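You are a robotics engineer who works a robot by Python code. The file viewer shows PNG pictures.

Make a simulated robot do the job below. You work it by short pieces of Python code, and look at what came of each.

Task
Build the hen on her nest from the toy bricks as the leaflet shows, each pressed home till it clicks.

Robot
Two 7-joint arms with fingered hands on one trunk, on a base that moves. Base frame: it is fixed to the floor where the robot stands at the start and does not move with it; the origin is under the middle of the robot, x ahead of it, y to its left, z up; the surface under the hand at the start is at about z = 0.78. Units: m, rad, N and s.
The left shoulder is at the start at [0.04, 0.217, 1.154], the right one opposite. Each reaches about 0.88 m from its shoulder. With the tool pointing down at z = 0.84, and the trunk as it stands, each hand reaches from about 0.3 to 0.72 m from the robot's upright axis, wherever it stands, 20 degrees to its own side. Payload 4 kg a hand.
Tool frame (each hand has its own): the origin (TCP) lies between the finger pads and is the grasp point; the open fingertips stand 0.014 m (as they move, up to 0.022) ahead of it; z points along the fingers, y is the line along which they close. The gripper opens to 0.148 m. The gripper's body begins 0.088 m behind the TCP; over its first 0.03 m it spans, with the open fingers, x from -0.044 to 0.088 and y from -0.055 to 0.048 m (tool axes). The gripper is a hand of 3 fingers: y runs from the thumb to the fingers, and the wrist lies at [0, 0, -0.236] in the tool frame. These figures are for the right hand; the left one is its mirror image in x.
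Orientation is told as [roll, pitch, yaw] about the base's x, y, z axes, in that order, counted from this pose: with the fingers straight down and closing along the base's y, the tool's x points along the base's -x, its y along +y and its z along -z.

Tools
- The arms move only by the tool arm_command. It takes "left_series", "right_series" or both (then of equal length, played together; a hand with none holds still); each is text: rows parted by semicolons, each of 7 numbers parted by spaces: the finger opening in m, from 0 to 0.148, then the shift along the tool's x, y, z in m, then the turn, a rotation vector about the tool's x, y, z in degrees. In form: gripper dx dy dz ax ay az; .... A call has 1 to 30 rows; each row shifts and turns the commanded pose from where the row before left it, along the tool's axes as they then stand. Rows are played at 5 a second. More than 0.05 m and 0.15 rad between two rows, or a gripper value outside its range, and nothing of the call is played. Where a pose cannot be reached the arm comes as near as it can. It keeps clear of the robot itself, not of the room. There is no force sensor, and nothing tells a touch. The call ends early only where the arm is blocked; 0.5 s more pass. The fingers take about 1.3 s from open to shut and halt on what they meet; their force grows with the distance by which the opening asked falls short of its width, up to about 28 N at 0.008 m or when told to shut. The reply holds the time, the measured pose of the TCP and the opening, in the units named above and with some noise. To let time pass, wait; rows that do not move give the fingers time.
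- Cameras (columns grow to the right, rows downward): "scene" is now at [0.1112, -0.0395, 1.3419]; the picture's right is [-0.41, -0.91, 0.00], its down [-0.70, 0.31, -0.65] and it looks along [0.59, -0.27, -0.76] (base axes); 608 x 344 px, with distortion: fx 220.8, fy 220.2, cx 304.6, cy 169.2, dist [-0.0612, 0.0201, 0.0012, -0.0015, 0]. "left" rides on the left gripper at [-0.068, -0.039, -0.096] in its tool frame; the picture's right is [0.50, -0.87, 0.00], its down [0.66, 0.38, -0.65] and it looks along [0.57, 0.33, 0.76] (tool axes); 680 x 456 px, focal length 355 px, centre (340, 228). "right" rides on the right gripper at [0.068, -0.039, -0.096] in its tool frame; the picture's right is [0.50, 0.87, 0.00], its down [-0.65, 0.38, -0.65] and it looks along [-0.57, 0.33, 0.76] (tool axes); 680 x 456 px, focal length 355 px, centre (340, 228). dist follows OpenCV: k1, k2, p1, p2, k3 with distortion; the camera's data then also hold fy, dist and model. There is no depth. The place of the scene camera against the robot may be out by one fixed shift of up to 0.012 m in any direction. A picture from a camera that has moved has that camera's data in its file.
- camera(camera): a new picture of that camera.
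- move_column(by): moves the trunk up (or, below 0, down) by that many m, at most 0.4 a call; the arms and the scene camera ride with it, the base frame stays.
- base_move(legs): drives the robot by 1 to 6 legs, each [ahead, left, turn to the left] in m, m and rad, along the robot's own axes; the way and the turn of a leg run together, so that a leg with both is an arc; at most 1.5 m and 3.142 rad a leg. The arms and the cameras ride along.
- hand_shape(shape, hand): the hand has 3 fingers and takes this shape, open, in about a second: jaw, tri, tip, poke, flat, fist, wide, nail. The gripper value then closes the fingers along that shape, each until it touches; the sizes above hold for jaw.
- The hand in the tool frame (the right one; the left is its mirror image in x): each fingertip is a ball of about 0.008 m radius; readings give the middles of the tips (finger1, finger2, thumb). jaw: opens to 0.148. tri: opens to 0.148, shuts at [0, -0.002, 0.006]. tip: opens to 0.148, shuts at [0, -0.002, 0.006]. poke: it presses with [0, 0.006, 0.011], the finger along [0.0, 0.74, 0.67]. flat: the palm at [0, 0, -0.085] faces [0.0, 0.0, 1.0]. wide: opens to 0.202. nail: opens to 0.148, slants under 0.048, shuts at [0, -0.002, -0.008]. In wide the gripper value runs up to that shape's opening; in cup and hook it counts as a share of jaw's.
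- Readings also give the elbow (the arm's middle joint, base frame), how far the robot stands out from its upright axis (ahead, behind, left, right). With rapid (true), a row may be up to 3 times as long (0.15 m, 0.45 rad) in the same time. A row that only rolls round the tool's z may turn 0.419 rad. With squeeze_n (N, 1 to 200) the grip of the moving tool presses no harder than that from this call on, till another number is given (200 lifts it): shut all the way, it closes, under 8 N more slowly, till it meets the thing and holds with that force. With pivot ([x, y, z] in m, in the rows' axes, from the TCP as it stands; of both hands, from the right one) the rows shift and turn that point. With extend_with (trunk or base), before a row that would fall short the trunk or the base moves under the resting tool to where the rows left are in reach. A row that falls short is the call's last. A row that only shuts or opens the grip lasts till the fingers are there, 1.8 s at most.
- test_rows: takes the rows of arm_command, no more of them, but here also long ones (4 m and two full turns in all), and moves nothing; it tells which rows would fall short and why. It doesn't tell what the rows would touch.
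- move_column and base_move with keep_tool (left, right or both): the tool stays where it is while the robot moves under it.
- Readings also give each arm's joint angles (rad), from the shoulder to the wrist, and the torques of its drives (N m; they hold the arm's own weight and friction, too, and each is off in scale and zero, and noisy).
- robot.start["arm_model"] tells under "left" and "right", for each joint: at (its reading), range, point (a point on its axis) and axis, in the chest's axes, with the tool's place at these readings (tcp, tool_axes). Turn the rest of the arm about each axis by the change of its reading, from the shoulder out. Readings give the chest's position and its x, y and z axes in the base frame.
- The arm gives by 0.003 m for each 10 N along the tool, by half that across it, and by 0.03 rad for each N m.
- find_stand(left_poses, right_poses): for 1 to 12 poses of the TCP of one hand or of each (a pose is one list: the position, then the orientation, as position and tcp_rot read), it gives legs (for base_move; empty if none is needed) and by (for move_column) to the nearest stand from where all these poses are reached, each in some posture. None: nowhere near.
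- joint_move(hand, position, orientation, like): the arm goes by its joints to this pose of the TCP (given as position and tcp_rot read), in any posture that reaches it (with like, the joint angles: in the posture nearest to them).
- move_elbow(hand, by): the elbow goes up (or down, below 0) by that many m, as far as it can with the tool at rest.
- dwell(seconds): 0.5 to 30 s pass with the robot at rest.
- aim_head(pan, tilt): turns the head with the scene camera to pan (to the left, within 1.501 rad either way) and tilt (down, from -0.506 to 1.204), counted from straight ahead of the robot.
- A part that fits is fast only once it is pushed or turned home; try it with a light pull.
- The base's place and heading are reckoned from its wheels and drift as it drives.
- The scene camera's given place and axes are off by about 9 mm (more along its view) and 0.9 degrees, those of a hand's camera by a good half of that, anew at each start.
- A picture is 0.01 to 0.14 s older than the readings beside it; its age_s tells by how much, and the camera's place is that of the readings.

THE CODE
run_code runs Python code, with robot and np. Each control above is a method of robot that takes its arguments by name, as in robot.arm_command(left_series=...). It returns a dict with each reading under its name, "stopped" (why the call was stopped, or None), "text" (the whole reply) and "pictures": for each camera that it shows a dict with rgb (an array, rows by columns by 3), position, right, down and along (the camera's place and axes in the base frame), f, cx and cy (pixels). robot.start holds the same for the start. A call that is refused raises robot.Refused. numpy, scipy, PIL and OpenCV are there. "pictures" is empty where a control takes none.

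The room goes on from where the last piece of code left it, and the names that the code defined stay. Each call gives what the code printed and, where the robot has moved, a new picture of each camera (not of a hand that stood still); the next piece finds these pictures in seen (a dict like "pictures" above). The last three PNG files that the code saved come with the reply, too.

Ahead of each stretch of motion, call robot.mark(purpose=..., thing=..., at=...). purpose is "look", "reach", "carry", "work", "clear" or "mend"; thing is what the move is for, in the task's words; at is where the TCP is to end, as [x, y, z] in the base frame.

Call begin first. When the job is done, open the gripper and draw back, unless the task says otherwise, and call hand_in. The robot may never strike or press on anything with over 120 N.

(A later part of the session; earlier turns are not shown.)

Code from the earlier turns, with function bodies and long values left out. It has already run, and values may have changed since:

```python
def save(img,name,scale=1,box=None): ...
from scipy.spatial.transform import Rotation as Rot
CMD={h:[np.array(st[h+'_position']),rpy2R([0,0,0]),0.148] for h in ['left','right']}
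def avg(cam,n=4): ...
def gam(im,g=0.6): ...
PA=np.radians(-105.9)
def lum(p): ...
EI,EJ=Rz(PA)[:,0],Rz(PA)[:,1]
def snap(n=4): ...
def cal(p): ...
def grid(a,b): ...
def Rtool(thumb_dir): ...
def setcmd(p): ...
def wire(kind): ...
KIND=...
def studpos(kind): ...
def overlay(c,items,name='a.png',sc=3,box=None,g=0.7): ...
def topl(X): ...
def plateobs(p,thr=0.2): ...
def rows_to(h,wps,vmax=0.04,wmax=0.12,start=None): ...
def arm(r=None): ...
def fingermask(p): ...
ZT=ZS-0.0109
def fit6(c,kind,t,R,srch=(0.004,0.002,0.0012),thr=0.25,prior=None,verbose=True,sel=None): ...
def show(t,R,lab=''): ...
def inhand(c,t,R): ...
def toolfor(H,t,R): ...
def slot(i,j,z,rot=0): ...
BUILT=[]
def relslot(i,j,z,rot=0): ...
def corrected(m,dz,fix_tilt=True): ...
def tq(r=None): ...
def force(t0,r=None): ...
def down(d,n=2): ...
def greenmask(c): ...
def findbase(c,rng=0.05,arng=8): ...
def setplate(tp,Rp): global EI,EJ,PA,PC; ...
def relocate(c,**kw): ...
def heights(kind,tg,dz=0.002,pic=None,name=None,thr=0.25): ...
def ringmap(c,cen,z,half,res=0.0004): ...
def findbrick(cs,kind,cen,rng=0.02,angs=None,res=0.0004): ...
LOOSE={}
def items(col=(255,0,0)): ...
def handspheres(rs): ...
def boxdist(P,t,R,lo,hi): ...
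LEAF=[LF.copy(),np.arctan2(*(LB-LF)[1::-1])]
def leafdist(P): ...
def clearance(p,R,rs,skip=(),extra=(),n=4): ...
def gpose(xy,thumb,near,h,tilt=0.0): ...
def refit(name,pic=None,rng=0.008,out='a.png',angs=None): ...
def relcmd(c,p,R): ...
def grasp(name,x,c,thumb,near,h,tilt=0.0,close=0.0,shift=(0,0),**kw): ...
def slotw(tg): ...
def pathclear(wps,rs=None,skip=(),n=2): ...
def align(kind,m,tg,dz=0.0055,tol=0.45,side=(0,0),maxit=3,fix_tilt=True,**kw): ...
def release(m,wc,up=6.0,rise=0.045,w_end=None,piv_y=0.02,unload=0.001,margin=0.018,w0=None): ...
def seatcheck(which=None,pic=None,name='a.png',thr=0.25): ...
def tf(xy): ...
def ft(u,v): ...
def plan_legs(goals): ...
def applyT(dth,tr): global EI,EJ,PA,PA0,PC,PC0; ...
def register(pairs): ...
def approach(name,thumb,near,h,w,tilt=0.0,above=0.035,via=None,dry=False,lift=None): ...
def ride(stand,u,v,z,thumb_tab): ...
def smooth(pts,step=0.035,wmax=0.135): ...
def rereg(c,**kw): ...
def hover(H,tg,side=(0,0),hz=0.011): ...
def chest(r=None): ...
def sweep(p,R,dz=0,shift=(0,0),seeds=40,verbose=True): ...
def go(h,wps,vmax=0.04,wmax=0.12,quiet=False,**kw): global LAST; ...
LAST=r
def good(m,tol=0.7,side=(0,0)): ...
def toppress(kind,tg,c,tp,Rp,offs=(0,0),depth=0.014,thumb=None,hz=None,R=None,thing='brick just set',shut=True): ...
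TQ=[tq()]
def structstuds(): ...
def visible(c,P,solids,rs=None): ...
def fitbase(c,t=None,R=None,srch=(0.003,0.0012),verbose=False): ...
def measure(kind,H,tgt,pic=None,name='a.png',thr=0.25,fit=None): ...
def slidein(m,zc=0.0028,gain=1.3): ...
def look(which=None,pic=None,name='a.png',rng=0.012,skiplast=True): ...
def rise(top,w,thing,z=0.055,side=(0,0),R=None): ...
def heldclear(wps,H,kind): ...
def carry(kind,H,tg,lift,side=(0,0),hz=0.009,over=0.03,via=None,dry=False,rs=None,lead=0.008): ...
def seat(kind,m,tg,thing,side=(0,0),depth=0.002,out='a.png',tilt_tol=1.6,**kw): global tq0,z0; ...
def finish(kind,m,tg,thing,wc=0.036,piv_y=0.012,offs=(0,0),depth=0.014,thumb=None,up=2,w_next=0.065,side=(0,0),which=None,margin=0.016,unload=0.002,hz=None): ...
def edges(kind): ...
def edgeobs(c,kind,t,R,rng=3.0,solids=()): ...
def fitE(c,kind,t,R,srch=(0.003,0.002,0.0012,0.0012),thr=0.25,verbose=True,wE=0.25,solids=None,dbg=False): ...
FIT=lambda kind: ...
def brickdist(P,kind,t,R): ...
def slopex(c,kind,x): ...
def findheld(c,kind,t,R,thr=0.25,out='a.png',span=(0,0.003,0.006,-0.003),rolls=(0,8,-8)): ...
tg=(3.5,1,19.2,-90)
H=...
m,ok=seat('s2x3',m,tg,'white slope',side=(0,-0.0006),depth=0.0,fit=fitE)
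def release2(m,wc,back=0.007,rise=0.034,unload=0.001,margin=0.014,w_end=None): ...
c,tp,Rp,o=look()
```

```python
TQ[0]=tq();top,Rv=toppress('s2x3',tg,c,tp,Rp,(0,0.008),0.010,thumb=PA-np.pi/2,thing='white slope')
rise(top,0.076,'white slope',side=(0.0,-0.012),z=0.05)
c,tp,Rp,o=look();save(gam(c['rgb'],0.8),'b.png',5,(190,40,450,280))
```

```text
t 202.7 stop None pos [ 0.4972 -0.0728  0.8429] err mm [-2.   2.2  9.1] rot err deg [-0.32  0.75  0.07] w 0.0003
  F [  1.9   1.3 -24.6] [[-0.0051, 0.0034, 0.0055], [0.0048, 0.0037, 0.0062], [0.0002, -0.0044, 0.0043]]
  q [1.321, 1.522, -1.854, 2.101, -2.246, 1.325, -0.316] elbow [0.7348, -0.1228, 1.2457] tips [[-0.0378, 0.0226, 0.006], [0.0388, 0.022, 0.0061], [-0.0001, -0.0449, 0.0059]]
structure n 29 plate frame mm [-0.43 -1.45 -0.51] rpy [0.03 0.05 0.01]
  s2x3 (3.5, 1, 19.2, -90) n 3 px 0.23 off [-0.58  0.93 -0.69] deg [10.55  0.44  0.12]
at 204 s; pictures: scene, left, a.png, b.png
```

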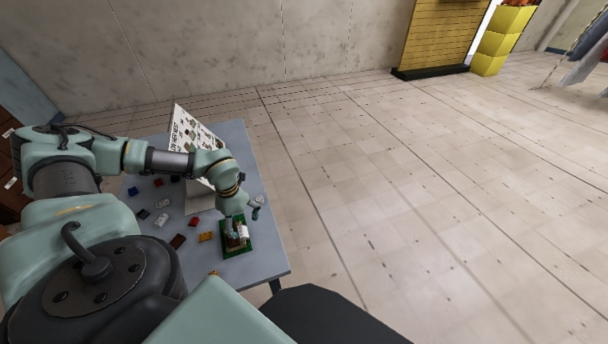

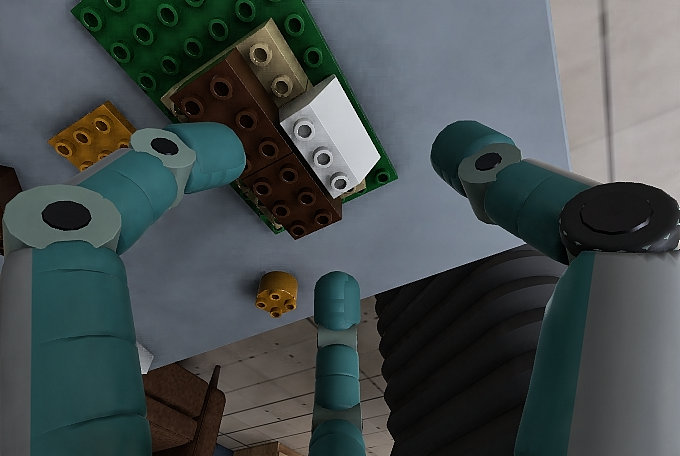

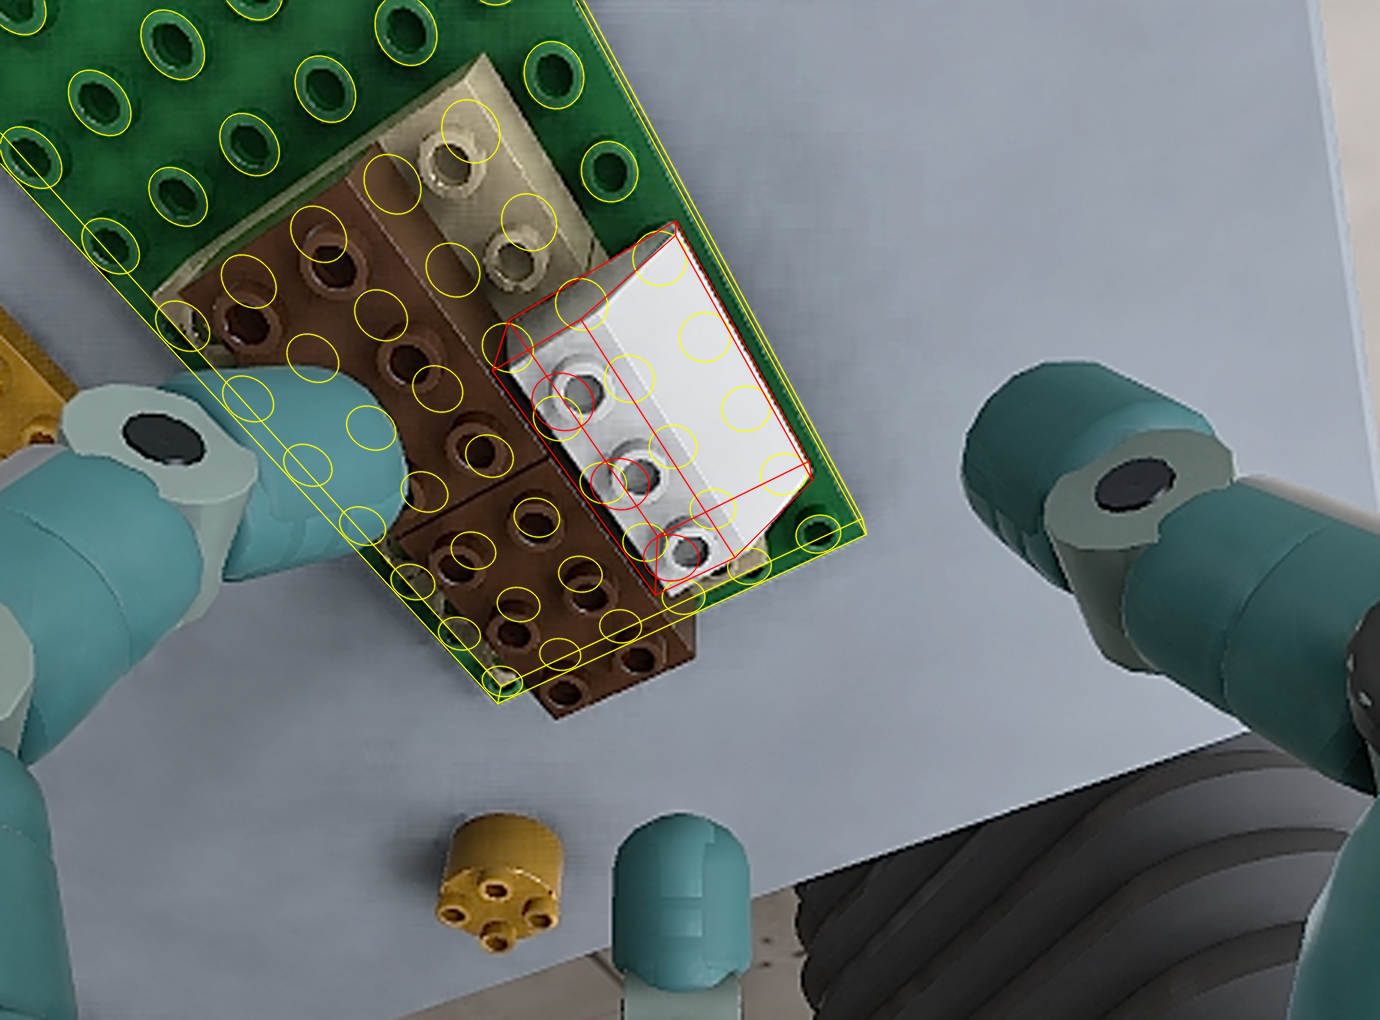

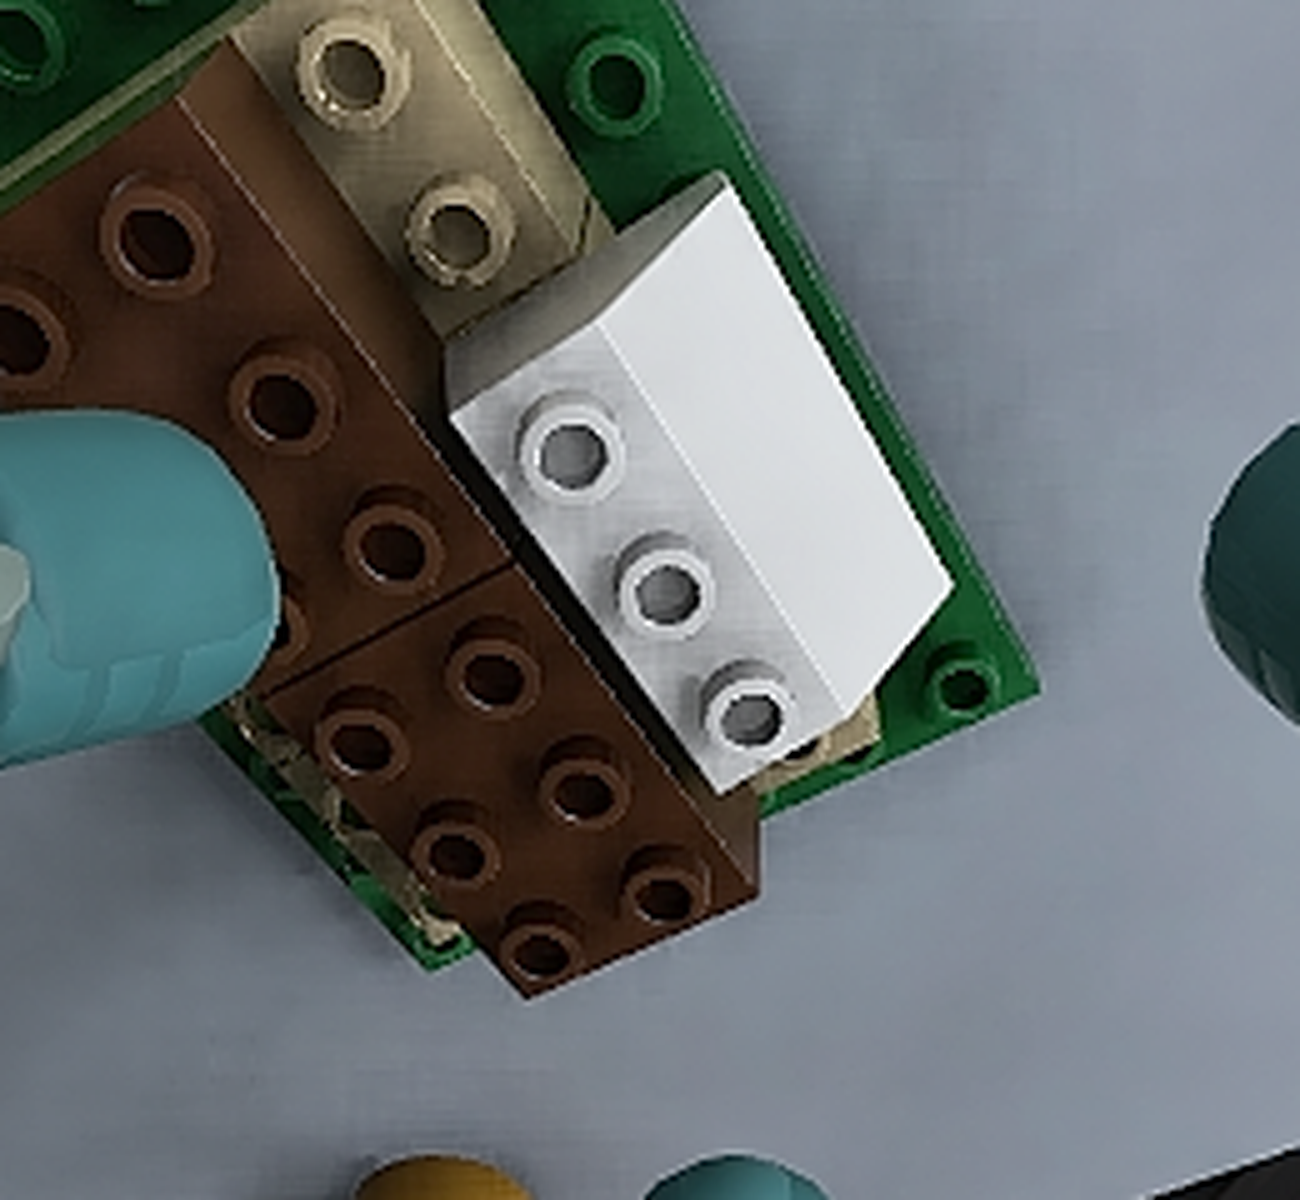

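```python
def twopose(c,tp,Rp,pt_plate,thumb,r=0.0185):
    """commanded pose with the two fingertips' middle at this plate-frame point"""
    R=Rtool(thumb);p=tp+Rp@pt_plate-R@[0,r/2,0.006]
    return relcmd(c,p,R)
ts,Rs=relslot(*tg)
def sp(s,h,sg=1): return ts+np.array([0,sg*(s-16)/1000,h/1000])
thb=PA-np.pi/2;W=0.021
robot.mark(purpose='mend',thing='white slope',at=twopose(c,tp,Rp,sp(24,31),thb)[0].tolist())
p,R=twopose(c,tp,Rp,sp(19,38),thb)
r=go('left',[(p+[0,0,0.008],R,W,3),(p,R,W,1),(p,R,W,1)],squeeze_n=200);arm()
V=snap();c=cal(V);tp,Rp=fitbase(c,verbose=True)
tips=np.array(LAST['left_fingertips'])@c['Rt'].T+c['pt'];print(((tips-tp)@Rp-ts)*1000+[0,16,0])
overlay(c,[('base',tp,Rp,(255,255,0)),('s2x3',tp+Rp@ts,Rp@Rs,(255,0,0))],sc=3,box=(110,0,570,340))
```

```text
t 205.7 stop None pos [ 0.4879 -0.0701  0.8488] err mm [ 3.2  0.4 -0. ] rot err deg [-0.08 -0.02  0.28] w 0.0218
  q [1.251, 1.471, -1.881, 2.051, -2.264, 1.218, -0.246] elbow [0.7174, -0.1269, 1.238] tips [[-0.0146, 0.0075, 0.0049], [0.0144, 0.0086, 0.005], [0.0002, -0.017, 0.0047]]
  structure n 21 of 21 med px 0.11 max 0.35
[[ 13.8734  17.9417  38.5135]
 [-15.1286  18.9853  38.3842]
 [ -0.879   -6.5872  38.6774]]
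at 206 s; pictures: scene, left, a.png
```

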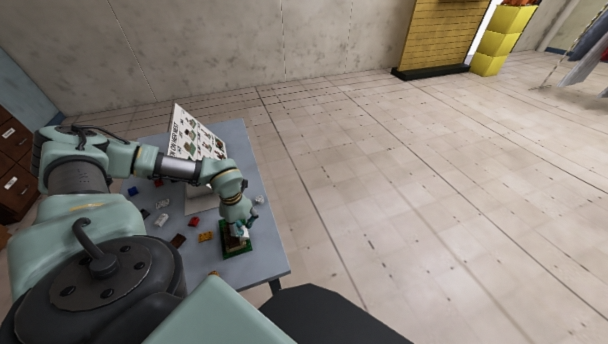

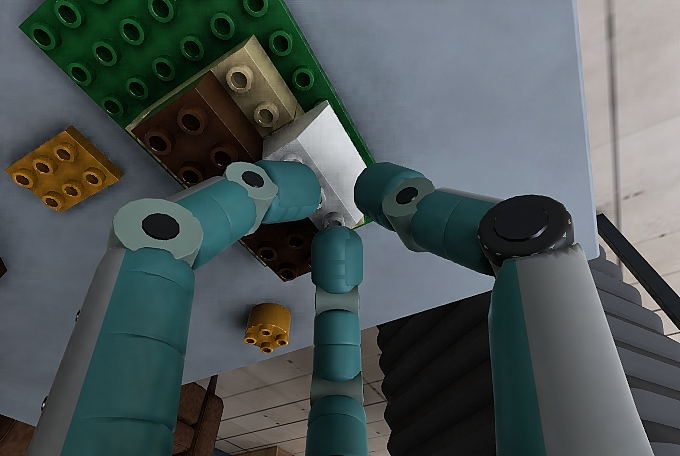

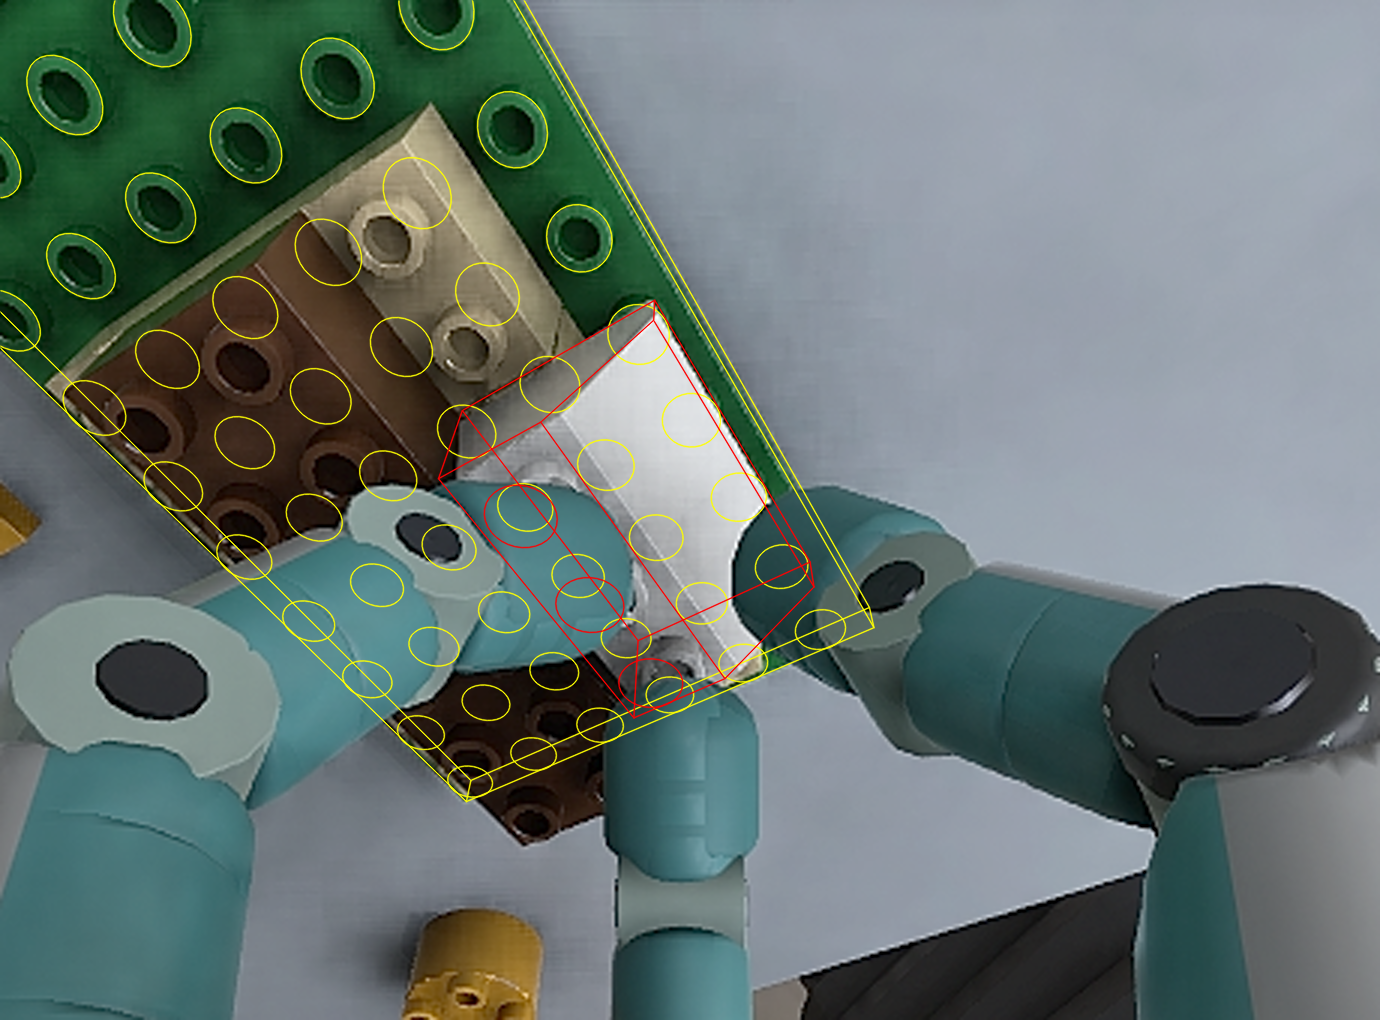

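```python
pc0=CMD['left'][0].copy();s0,h0=18.5,38.4;TQ[0]=tq()
def at(s,h): return (pc0+EJ*(s-s0)/1000+[0,0,(h-h0)/1000],None,W,1)
r=go('left',[at(19.5,33),at(20.5,30.5),at(23,29),at(25,27.5),at(26.5,25.5)]);print(force(TQ[0]),r['left_fingertips'])
def peek(kind,tg,name='a.png',rolls=(0,5,10)):
    V=snap();c=cal(V);tp,Rp=fitbase(c);ts,Rs=relslot(*tg);best=None
    for roll in rolls:
        t,R,q=fitE(c,kind,tp+Rp@ts,Rp@Rs@Rot.from_euler('y',roll,degrees=True).as_matrix(),thr=0.45,verbose=False)
        if best is None or c['eq'][0]>best[0][0]:best=(c['eq'],t,R)
    eq,t,R=best;tips=np.array(LAST['left_fingertips'])@c['Rt'].T+c['pt']
    print('edges',eq,'off',((Rp.T@(t-tp)-ts)*1000).round(2),Rot.from_matrix(Rp.T@R@Rs.T).as_rotvec(degrees=True).round(1),'base',topl(tp).round(1),'tips',(((tips-tp)@Rp-ts)*1000).round(1).tolist())
    overlay(c,[(kind,tp+Rp@ts,Rp@Rs,(255,0,0))],name);return c,tp,Rp
peek('s2x3',tg);
```

```text
t 207.0 stop None pos [ 0.4912 -0.07    0.8418] err mm [-1.2  2.7  5.9] rot err deg [ 0.03 -0.05  0.16] w 0.0221
[  0.5  -3.4 -12.4] [[-0.0146, 0.0075, 0.0049], [0.0136, 0.0082, 0.0038], [-0.0003, -0.0182, 0.0055]]
edges (86, 91) off [-0.34  0.34 -0.28] [-0.4 -0.2 -0. ] base [0.1 0.9 0. ] tips [[12.4, 6.8, 32.4], [-15.8, 7.4, 33.5], [-1.9, -18.9, 31.8]]
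at 207 s; pictures: scene, left, a.png
```

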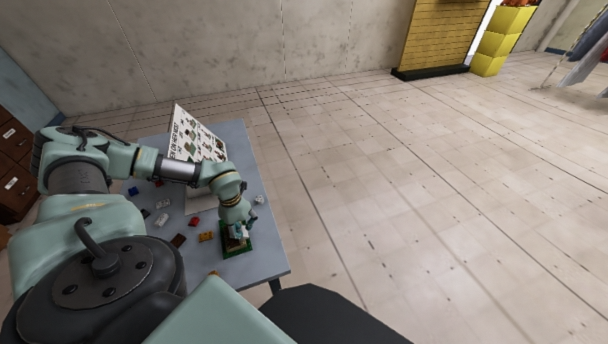

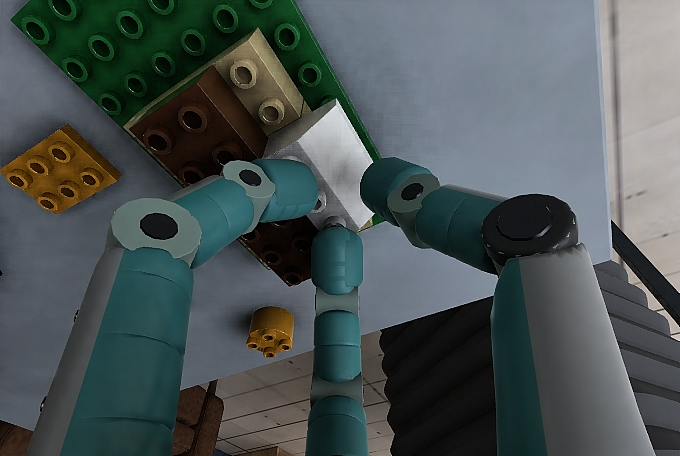

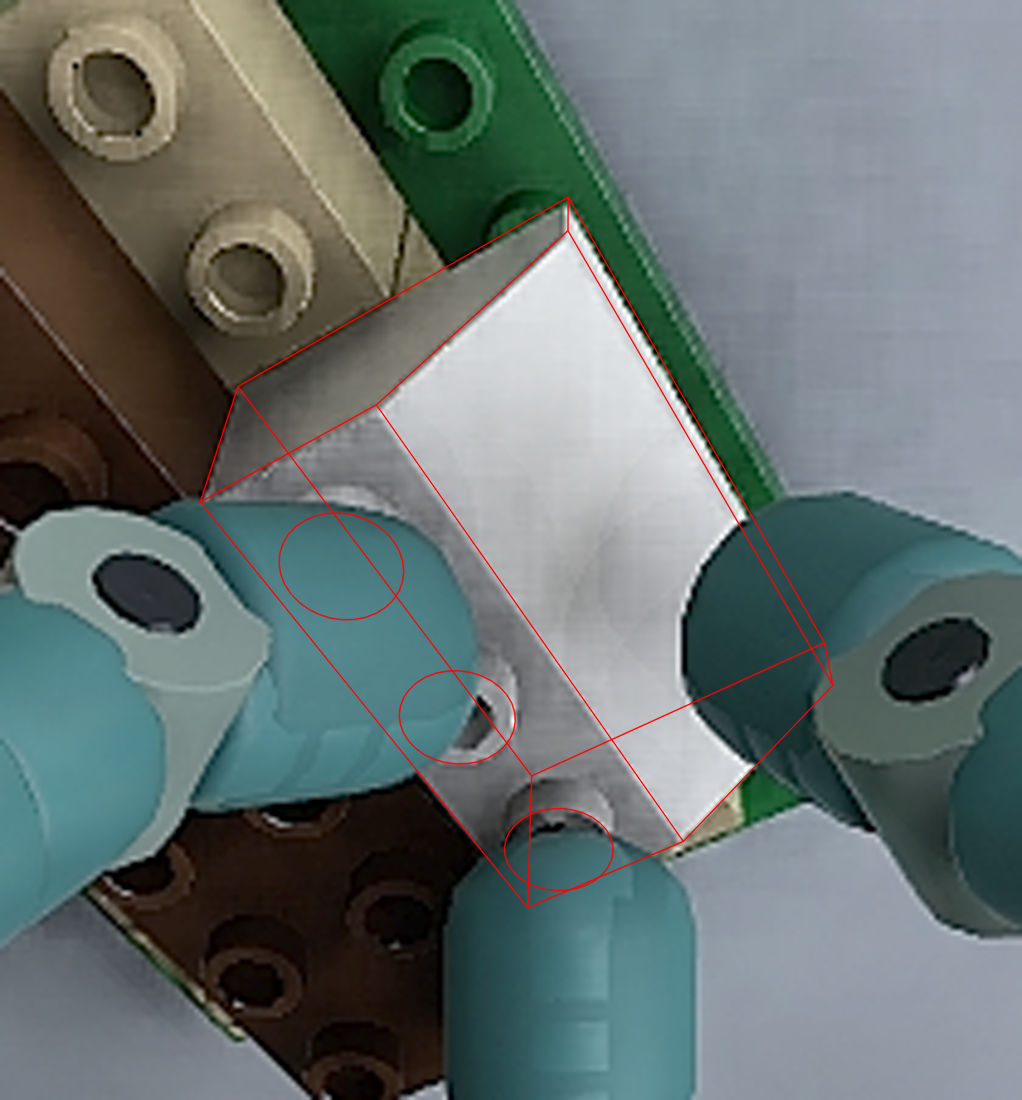

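```python
robot.mark(purpose='work',thing='white slope',at=at(26.5,32)[0].tolist())
r=go('left',[at(26.5,21.5)]);print(force(TQ[0]))
pz=at(24,70)[0];robot.mark(purpose='clear',thing='white slope',at=pz.tolist())
r=go('left',[at(24.5,33),at(24,45),(pz,None,0.076,3)],quiet=True);arm()
c,tp,Rp,o=look();save(gam(c['rgb'],0.8),'b.png',5,(190,40,450,280))
```

```text
t 207.9 stop None pos [ 0.4915 -0.0695  0.8416] err mm [-0.9  3.2  9.7] rot err deg [ 0.14 -0.08  0.16] w 0.022
[ -1.1  -6.3 -23. ]
  q [1.286, 1.531, -1.82, 2.105, -2.248, 1.323, -0.319] elbow [0.7385, -0.1214, 1.2468] tips [[-0.0386, 0.0228, 0.0065], [0.0399, 0.0224, 0.0057], [0.0004, -0.0464, 0.0065]]
structure n 25 plate frame mm [ 0.05 -0.64  0.05] rpy [0.05 0.08 0.05]
  s2x3 (3.5, 1, 19.2, -90) n 3 px 0.17 off [-0.6   0.37 -0.71] deg [0.03 0.59 0.1 ]
at 210 s; pictures: scene, left, a.png, b.png
```

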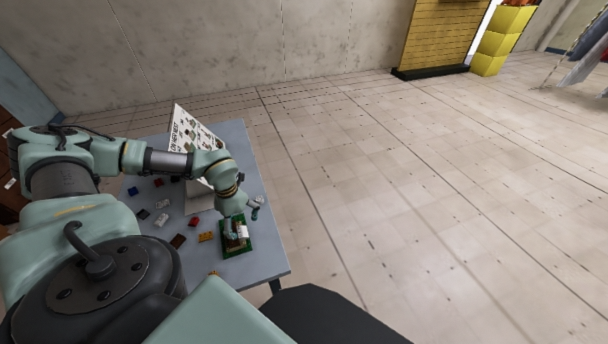

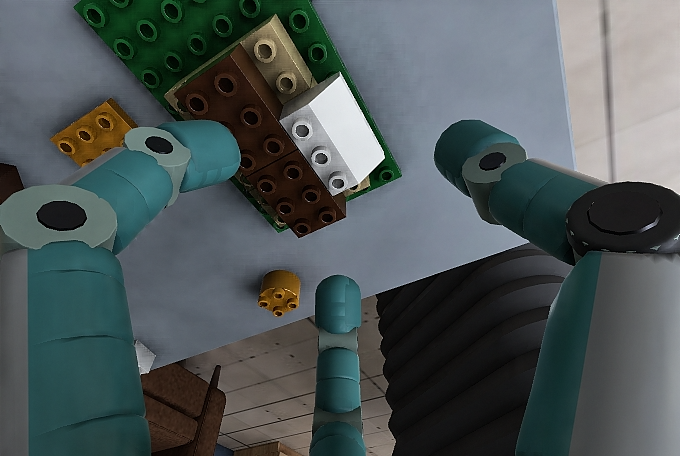

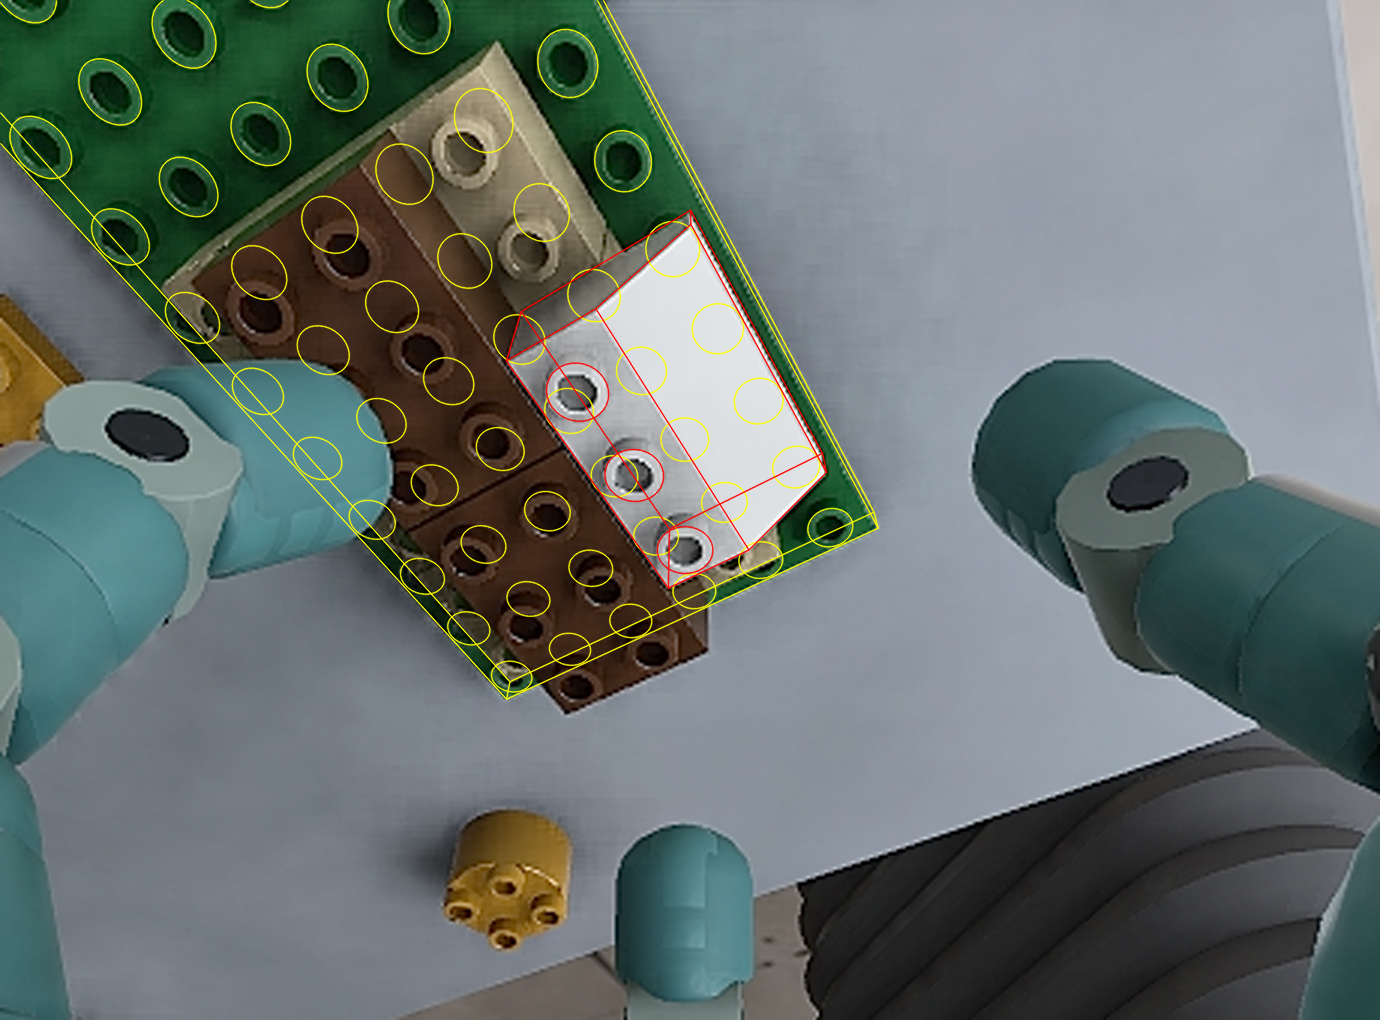

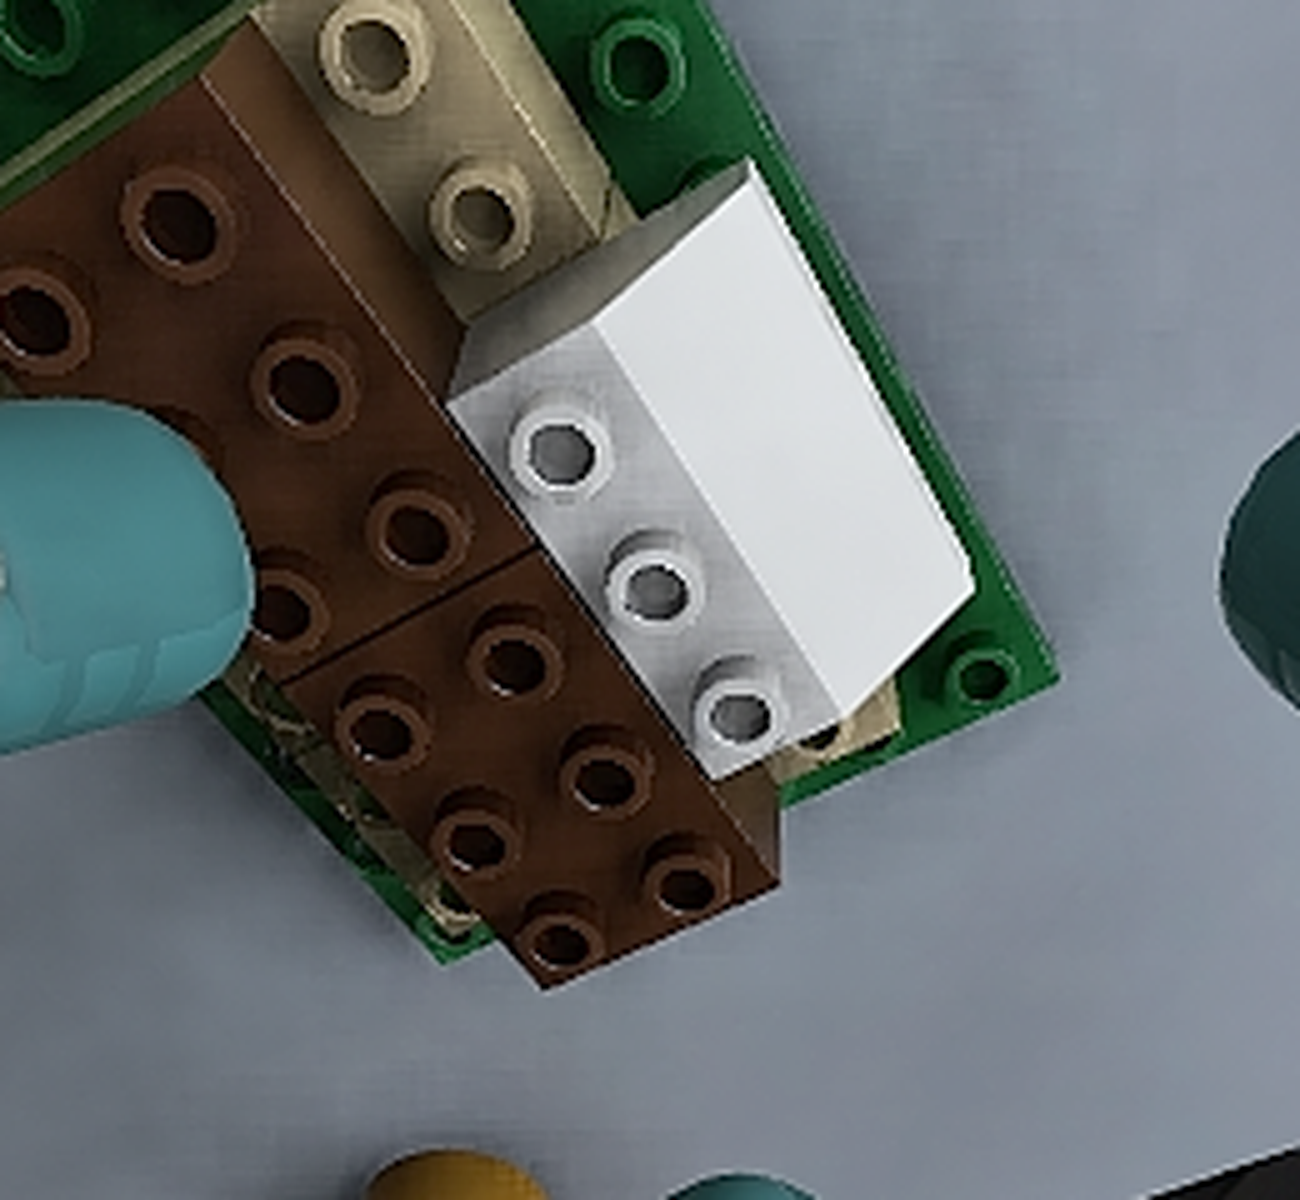

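```python
import inspect
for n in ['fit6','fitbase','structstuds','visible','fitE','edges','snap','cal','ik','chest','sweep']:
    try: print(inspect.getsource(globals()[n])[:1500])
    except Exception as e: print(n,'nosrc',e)
print(KIND)
S=avg('scene');save(gam(S['rgb']),'b.png',2)
V=snap();c=cal(V);overlay(c,items()+[(k,*slotw(t),(0,255,255)) for k,t in BUILT],'a.png',sc=2)
```

```text
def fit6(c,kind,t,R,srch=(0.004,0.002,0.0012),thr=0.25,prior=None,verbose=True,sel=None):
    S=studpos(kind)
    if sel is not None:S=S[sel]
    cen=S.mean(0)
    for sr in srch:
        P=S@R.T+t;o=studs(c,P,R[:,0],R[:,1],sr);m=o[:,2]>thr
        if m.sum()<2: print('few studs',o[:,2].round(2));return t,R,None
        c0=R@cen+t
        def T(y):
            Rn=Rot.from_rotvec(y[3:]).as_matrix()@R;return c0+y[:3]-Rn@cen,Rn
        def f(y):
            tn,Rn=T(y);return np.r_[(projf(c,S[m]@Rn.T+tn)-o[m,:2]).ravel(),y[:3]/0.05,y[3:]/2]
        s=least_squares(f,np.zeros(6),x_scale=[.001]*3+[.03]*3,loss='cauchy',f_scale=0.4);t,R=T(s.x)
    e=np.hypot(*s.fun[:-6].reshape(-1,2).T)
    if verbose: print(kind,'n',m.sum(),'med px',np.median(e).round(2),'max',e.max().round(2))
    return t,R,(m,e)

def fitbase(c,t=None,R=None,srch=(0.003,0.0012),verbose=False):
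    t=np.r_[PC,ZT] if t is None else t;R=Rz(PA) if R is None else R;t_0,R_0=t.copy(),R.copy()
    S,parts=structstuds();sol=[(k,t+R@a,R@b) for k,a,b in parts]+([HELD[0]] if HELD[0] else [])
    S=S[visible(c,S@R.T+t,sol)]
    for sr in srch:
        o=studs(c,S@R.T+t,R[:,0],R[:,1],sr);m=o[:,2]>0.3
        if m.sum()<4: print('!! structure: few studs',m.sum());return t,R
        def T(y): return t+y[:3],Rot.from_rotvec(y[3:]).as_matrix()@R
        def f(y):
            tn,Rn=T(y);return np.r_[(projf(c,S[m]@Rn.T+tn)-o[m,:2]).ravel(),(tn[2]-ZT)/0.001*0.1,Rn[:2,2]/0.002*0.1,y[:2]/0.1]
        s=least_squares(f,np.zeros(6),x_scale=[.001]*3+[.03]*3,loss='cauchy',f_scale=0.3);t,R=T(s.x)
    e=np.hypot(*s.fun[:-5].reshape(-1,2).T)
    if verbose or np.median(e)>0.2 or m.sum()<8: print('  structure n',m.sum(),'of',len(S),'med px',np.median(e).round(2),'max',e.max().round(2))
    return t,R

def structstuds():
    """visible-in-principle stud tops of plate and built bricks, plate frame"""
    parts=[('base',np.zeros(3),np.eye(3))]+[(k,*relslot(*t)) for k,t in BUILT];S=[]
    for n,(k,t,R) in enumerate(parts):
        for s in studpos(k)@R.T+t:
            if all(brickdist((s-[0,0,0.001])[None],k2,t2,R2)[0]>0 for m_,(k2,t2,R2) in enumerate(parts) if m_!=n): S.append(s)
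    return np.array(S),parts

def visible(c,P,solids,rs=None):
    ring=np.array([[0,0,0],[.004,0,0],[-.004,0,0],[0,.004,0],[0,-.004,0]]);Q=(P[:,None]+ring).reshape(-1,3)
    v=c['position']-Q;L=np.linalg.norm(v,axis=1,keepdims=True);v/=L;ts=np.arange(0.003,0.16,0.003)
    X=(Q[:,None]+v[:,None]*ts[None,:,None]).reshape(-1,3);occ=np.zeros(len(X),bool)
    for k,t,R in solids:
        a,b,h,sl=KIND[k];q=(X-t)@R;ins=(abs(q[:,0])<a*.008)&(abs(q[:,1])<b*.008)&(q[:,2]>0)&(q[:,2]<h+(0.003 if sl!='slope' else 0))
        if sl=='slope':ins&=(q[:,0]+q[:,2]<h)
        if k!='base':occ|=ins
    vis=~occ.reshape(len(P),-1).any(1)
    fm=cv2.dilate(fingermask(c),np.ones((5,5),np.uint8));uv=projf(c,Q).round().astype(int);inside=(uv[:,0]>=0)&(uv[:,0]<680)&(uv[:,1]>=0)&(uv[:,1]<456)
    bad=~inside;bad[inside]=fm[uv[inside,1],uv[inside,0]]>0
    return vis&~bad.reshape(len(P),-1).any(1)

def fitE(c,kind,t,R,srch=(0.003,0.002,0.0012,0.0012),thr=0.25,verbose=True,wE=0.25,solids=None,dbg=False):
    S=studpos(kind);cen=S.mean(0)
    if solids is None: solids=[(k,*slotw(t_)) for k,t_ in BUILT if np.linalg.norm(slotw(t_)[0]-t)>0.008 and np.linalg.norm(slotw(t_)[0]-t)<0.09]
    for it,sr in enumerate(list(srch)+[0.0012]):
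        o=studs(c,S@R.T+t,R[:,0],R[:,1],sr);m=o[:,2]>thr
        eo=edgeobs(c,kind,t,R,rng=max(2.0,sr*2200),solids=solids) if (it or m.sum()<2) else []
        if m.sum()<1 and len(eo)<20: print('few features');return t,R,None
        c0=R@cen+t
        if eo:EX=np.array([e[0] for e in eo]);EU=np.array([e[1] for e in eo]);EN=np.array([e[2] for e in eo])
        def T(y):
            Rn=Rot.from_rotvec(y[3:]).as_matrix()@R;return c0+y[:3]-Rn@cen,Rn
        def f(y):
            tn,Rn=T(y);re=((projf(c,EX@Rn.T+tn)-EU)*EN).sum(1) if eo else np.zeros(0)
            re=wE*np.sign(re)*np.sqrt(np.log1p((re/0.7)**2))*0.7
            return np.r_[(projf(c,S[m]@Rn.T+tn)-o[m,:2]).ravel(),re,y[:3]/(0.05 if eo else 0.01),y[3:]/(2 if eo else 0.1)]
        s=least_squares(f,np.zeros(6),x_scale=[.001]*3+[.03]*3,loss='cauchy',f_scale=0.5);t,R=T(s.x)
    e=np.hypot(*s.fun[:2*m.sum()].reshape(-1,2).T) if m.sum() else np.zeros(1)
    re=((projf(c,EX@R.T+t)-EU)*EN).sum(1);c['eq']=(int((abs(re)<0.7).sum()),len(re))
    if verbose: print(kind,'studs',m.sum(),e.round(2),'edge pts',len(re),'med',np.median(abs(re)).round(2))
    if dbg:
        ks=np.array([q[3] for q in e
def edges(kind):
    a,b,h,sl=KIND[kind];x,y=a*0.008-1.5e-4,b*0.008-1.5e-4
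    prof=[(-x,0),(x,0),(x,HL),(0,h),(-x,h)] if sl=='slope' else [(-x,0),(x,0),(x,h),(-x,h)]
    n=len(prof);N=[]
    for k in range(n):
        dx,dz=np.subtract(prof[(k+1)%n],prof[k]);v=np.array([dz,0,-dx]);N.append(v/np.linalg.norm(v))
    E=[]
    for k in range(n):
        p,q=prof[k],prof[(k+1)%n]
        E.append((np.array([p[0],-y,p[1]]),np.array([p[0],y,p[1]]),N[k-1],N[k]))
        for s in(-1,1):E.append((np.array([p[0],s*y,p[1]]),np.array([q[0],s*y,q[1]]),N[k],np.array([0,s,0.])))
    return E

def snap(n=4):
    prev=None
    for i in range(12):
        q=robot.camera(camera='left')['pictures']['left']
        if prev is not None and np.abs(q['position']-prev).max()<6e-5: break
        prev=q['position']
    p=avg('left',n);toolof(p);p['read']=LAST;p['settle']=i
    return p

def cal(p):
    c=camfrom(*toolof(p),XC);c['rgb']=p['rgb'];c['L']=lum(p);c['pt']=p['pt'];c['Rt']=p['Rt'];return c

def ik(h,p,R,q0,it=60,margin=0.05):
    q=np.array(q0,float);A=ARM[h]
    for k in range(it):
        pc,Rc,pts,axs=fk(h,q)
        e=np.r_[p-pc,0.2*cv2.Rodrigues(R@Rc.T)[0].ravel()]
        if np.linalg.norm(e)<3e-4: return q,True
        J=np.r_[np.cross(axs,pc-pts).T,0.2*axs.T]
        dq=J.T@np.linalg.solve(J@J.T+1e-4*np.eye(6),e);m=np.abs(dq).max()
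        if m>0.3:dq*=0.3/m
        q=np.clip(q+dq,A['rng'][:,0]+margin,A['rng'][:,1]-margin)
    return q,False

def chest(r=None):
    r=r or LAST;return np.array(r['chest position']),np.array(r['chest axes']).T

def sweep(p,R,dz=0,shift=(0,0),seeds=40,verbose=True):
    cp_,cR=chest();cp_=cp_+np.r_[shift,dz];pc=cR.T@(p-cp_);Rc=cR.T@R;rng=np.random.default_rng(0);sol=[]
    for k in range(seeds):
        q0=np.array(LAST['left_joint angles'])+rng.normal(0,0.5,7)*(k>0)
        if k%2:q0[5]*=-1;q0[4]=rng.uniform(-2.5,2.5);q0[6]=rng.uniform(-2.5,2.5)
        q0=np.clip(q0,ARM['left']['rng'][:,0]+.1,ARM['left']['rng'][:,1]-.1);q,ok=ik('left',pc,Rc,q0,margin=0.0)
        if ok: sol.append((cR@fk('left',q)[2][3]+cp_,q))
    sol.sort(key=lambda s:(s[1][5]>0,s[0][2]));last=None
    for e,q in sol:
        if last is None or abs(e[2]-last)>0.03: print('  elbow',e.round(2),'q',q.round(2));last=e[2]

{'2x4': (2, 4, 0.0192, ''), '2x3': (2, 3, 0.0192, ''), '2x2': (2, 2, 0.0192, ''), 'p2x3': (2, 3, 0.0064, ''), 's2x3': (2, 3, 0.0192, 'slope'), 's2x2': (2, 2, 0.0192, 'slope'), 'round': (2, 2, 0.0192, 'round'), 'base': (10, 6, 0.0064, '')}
at 210 s; pictures: b.png, a.png
```

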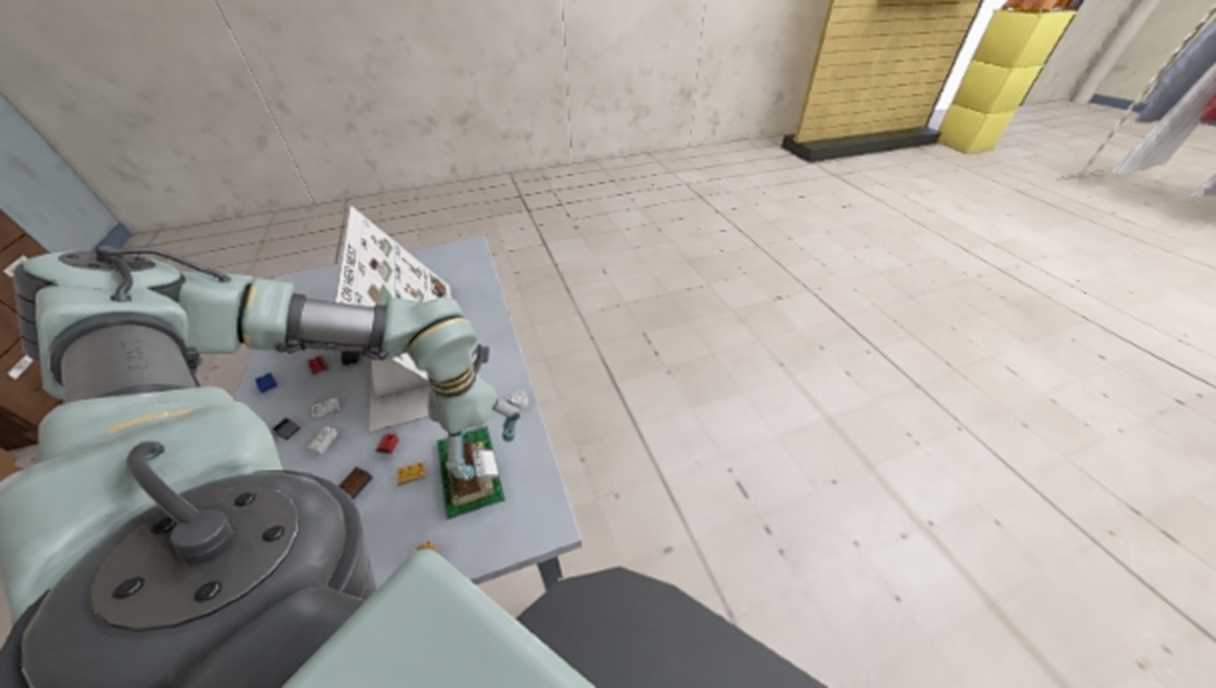

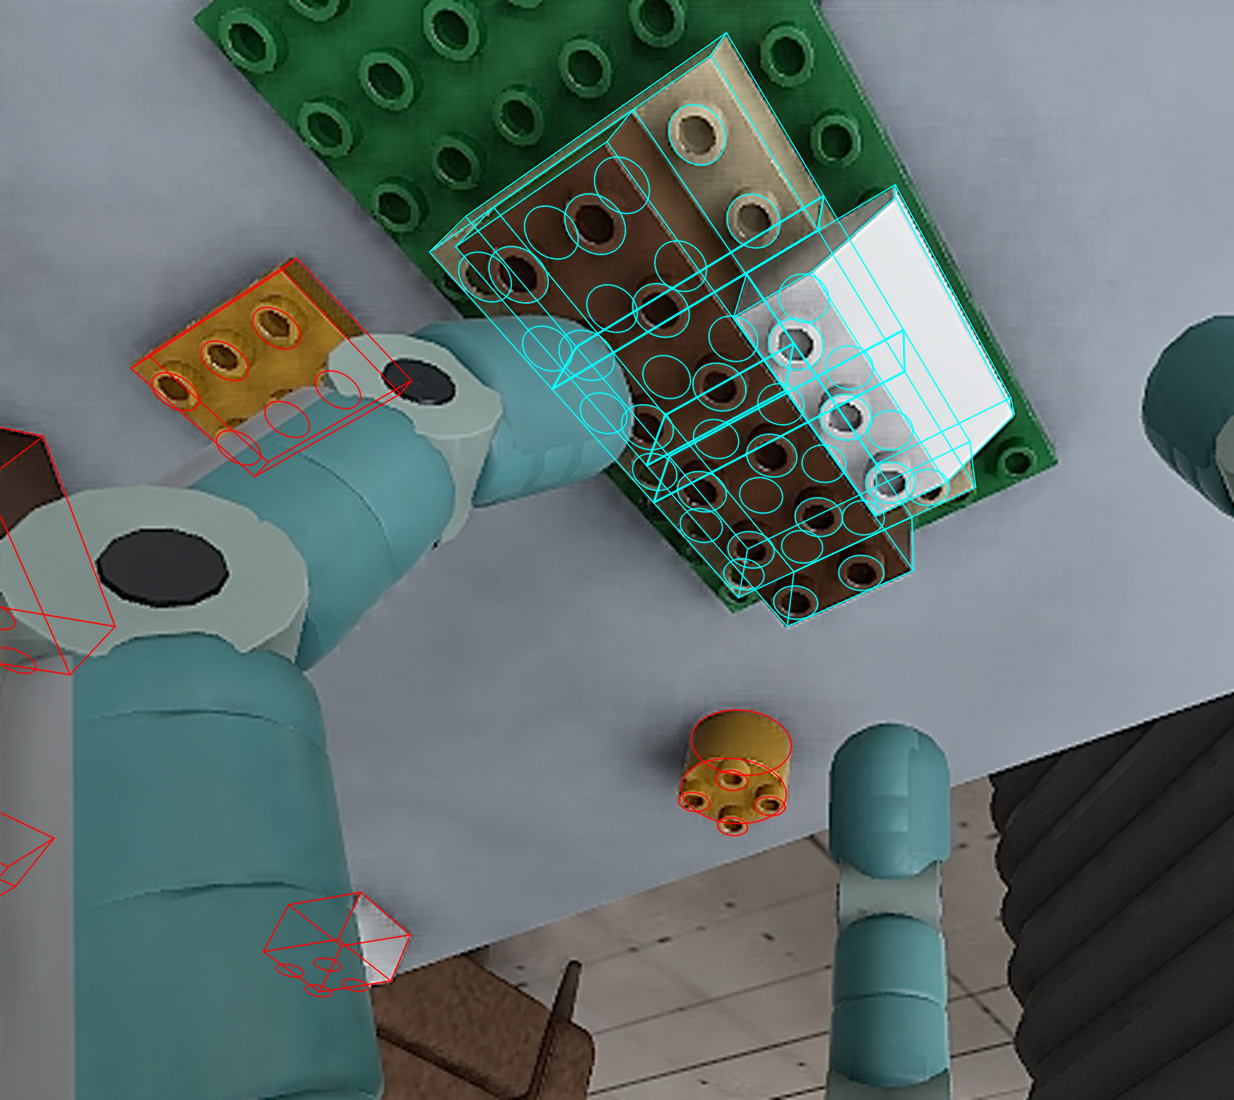

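```python
th=LOOSE['white4'][2]
print(CMD['left'][0],np.degrees(th))
approach('white4',th,0.014,0.0135,0.076,dry=True)
g=gpose(LOOSE['white4'][1],th,0.014,0.0135);sweep(*g)
tg=(3.5,5,19.2,90)
t,R=slotw(tg);print(t)
gp=gpose(t[:2],PA+np.pi/2,0.014,0.0135+t[2]-ZT);sweep(*gp)
print(LAST['left_joint angles'],LAST['left_elbow'])
```

```text
[ 0.49   -0.072   0.8804] 311.3750024386485
20 rows [(1.5, 'leaflet', 'cam', 7), (5.6, 'leaflet', 'cam', 6)] at grip [(-1.9, 'bslope', 'th'), (35.9, 'whitep', 'f2'), (41.6, 'leaflet', 'f2')]
every row is in reach
  elbow [ 0.75 -0.12  1.21] q [ 0.51  1.48 -1.6   0.79  2.69 -0.95 -1.96]
  elbow [ 0.78 -0.07  1.09] q [ 2.93  2.12 -2.52  0.79 -2.74  1.73  0.47]
  elbow [ 0.77 -0.11  1.19] q [-0.26  1.42 -0.53  0.79 -1.35  1.08  0.75]
[ 0.5518 -0.0887  0.8052]
  elbow [ 0.78 -0.11  1.24] q [ 1.81  1.64 -2.57  2.02  1.46 -1.08  0.23]
  elbow [ 0.71 -0.13  1.3 ] q [-0.75  1.79 -0.26  2.02  1.33 -0.69  0.32]
  elbow [ 0.77 -0.11  1.24] q [ 1.52  1.62 -2.29  2.02 -2.25  1.04  2.82]
  elbow [ 0.73 -0.12  1.28] q [-0.62  1.71 -0.32  2.02 -2.18  0.81  3.  ]
  elbow [ 0.58 -0.11  1.34] q [-1.07  2.19 -0.36  2.02 -2.86  0.2  -1.97]
[1.286, 1.531, -1.82, 2.105, -2.248, 1.323, -0.319] [0.7385, -0.1214, 1.2468]
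at 210 s; pictures: scene
```

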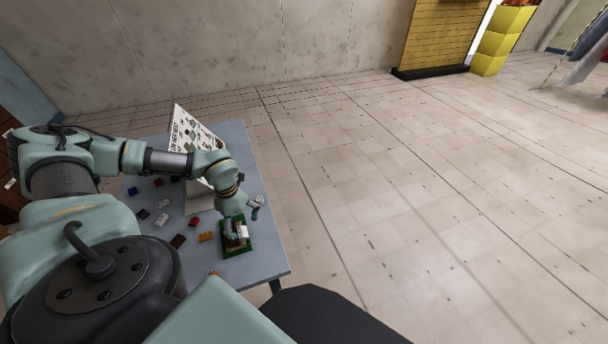

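```python
p0,R0_,w0=CMD['left'];print(tf(p0[:2]),np.degrees(LEAF[1]))
g=gpose(LOOSE['white4'][1],th,0.014,0.0135)
rv=Rot.from_matrix(R0_.T@g[1]).as_rotvec();print(np.degrees(rv))
def vR(s,R0_=R0_,rv=rv): return R0_@Rot.from_rotvec(s*rv).as_matrix()
via=[(np.r_[ft(0.13,0.16),0.885],vR(0.42),0.072),(np.r_[ft(0.255,0.07),0.862],vR(0.8),0.07)]
approach('white4',th,0.014,0.0135,0.068,via=via,dry=True,above=0.04)
```

```text
[-0.0151  0.169 ] -16.866544509323955
[  -0.0666   -0.0346 -147.3627]
20 rows [(24.9, 'white4', 'f1', 19), (30.6, 'bslope', 'th', 19)] at grip [(-0.0, 'bslope', 'th'), (36.7, 'whitep', 'th'), (43.3, 'leaflet', 'f2')]
every row is in reach
at 210 s; pictures: scene
```

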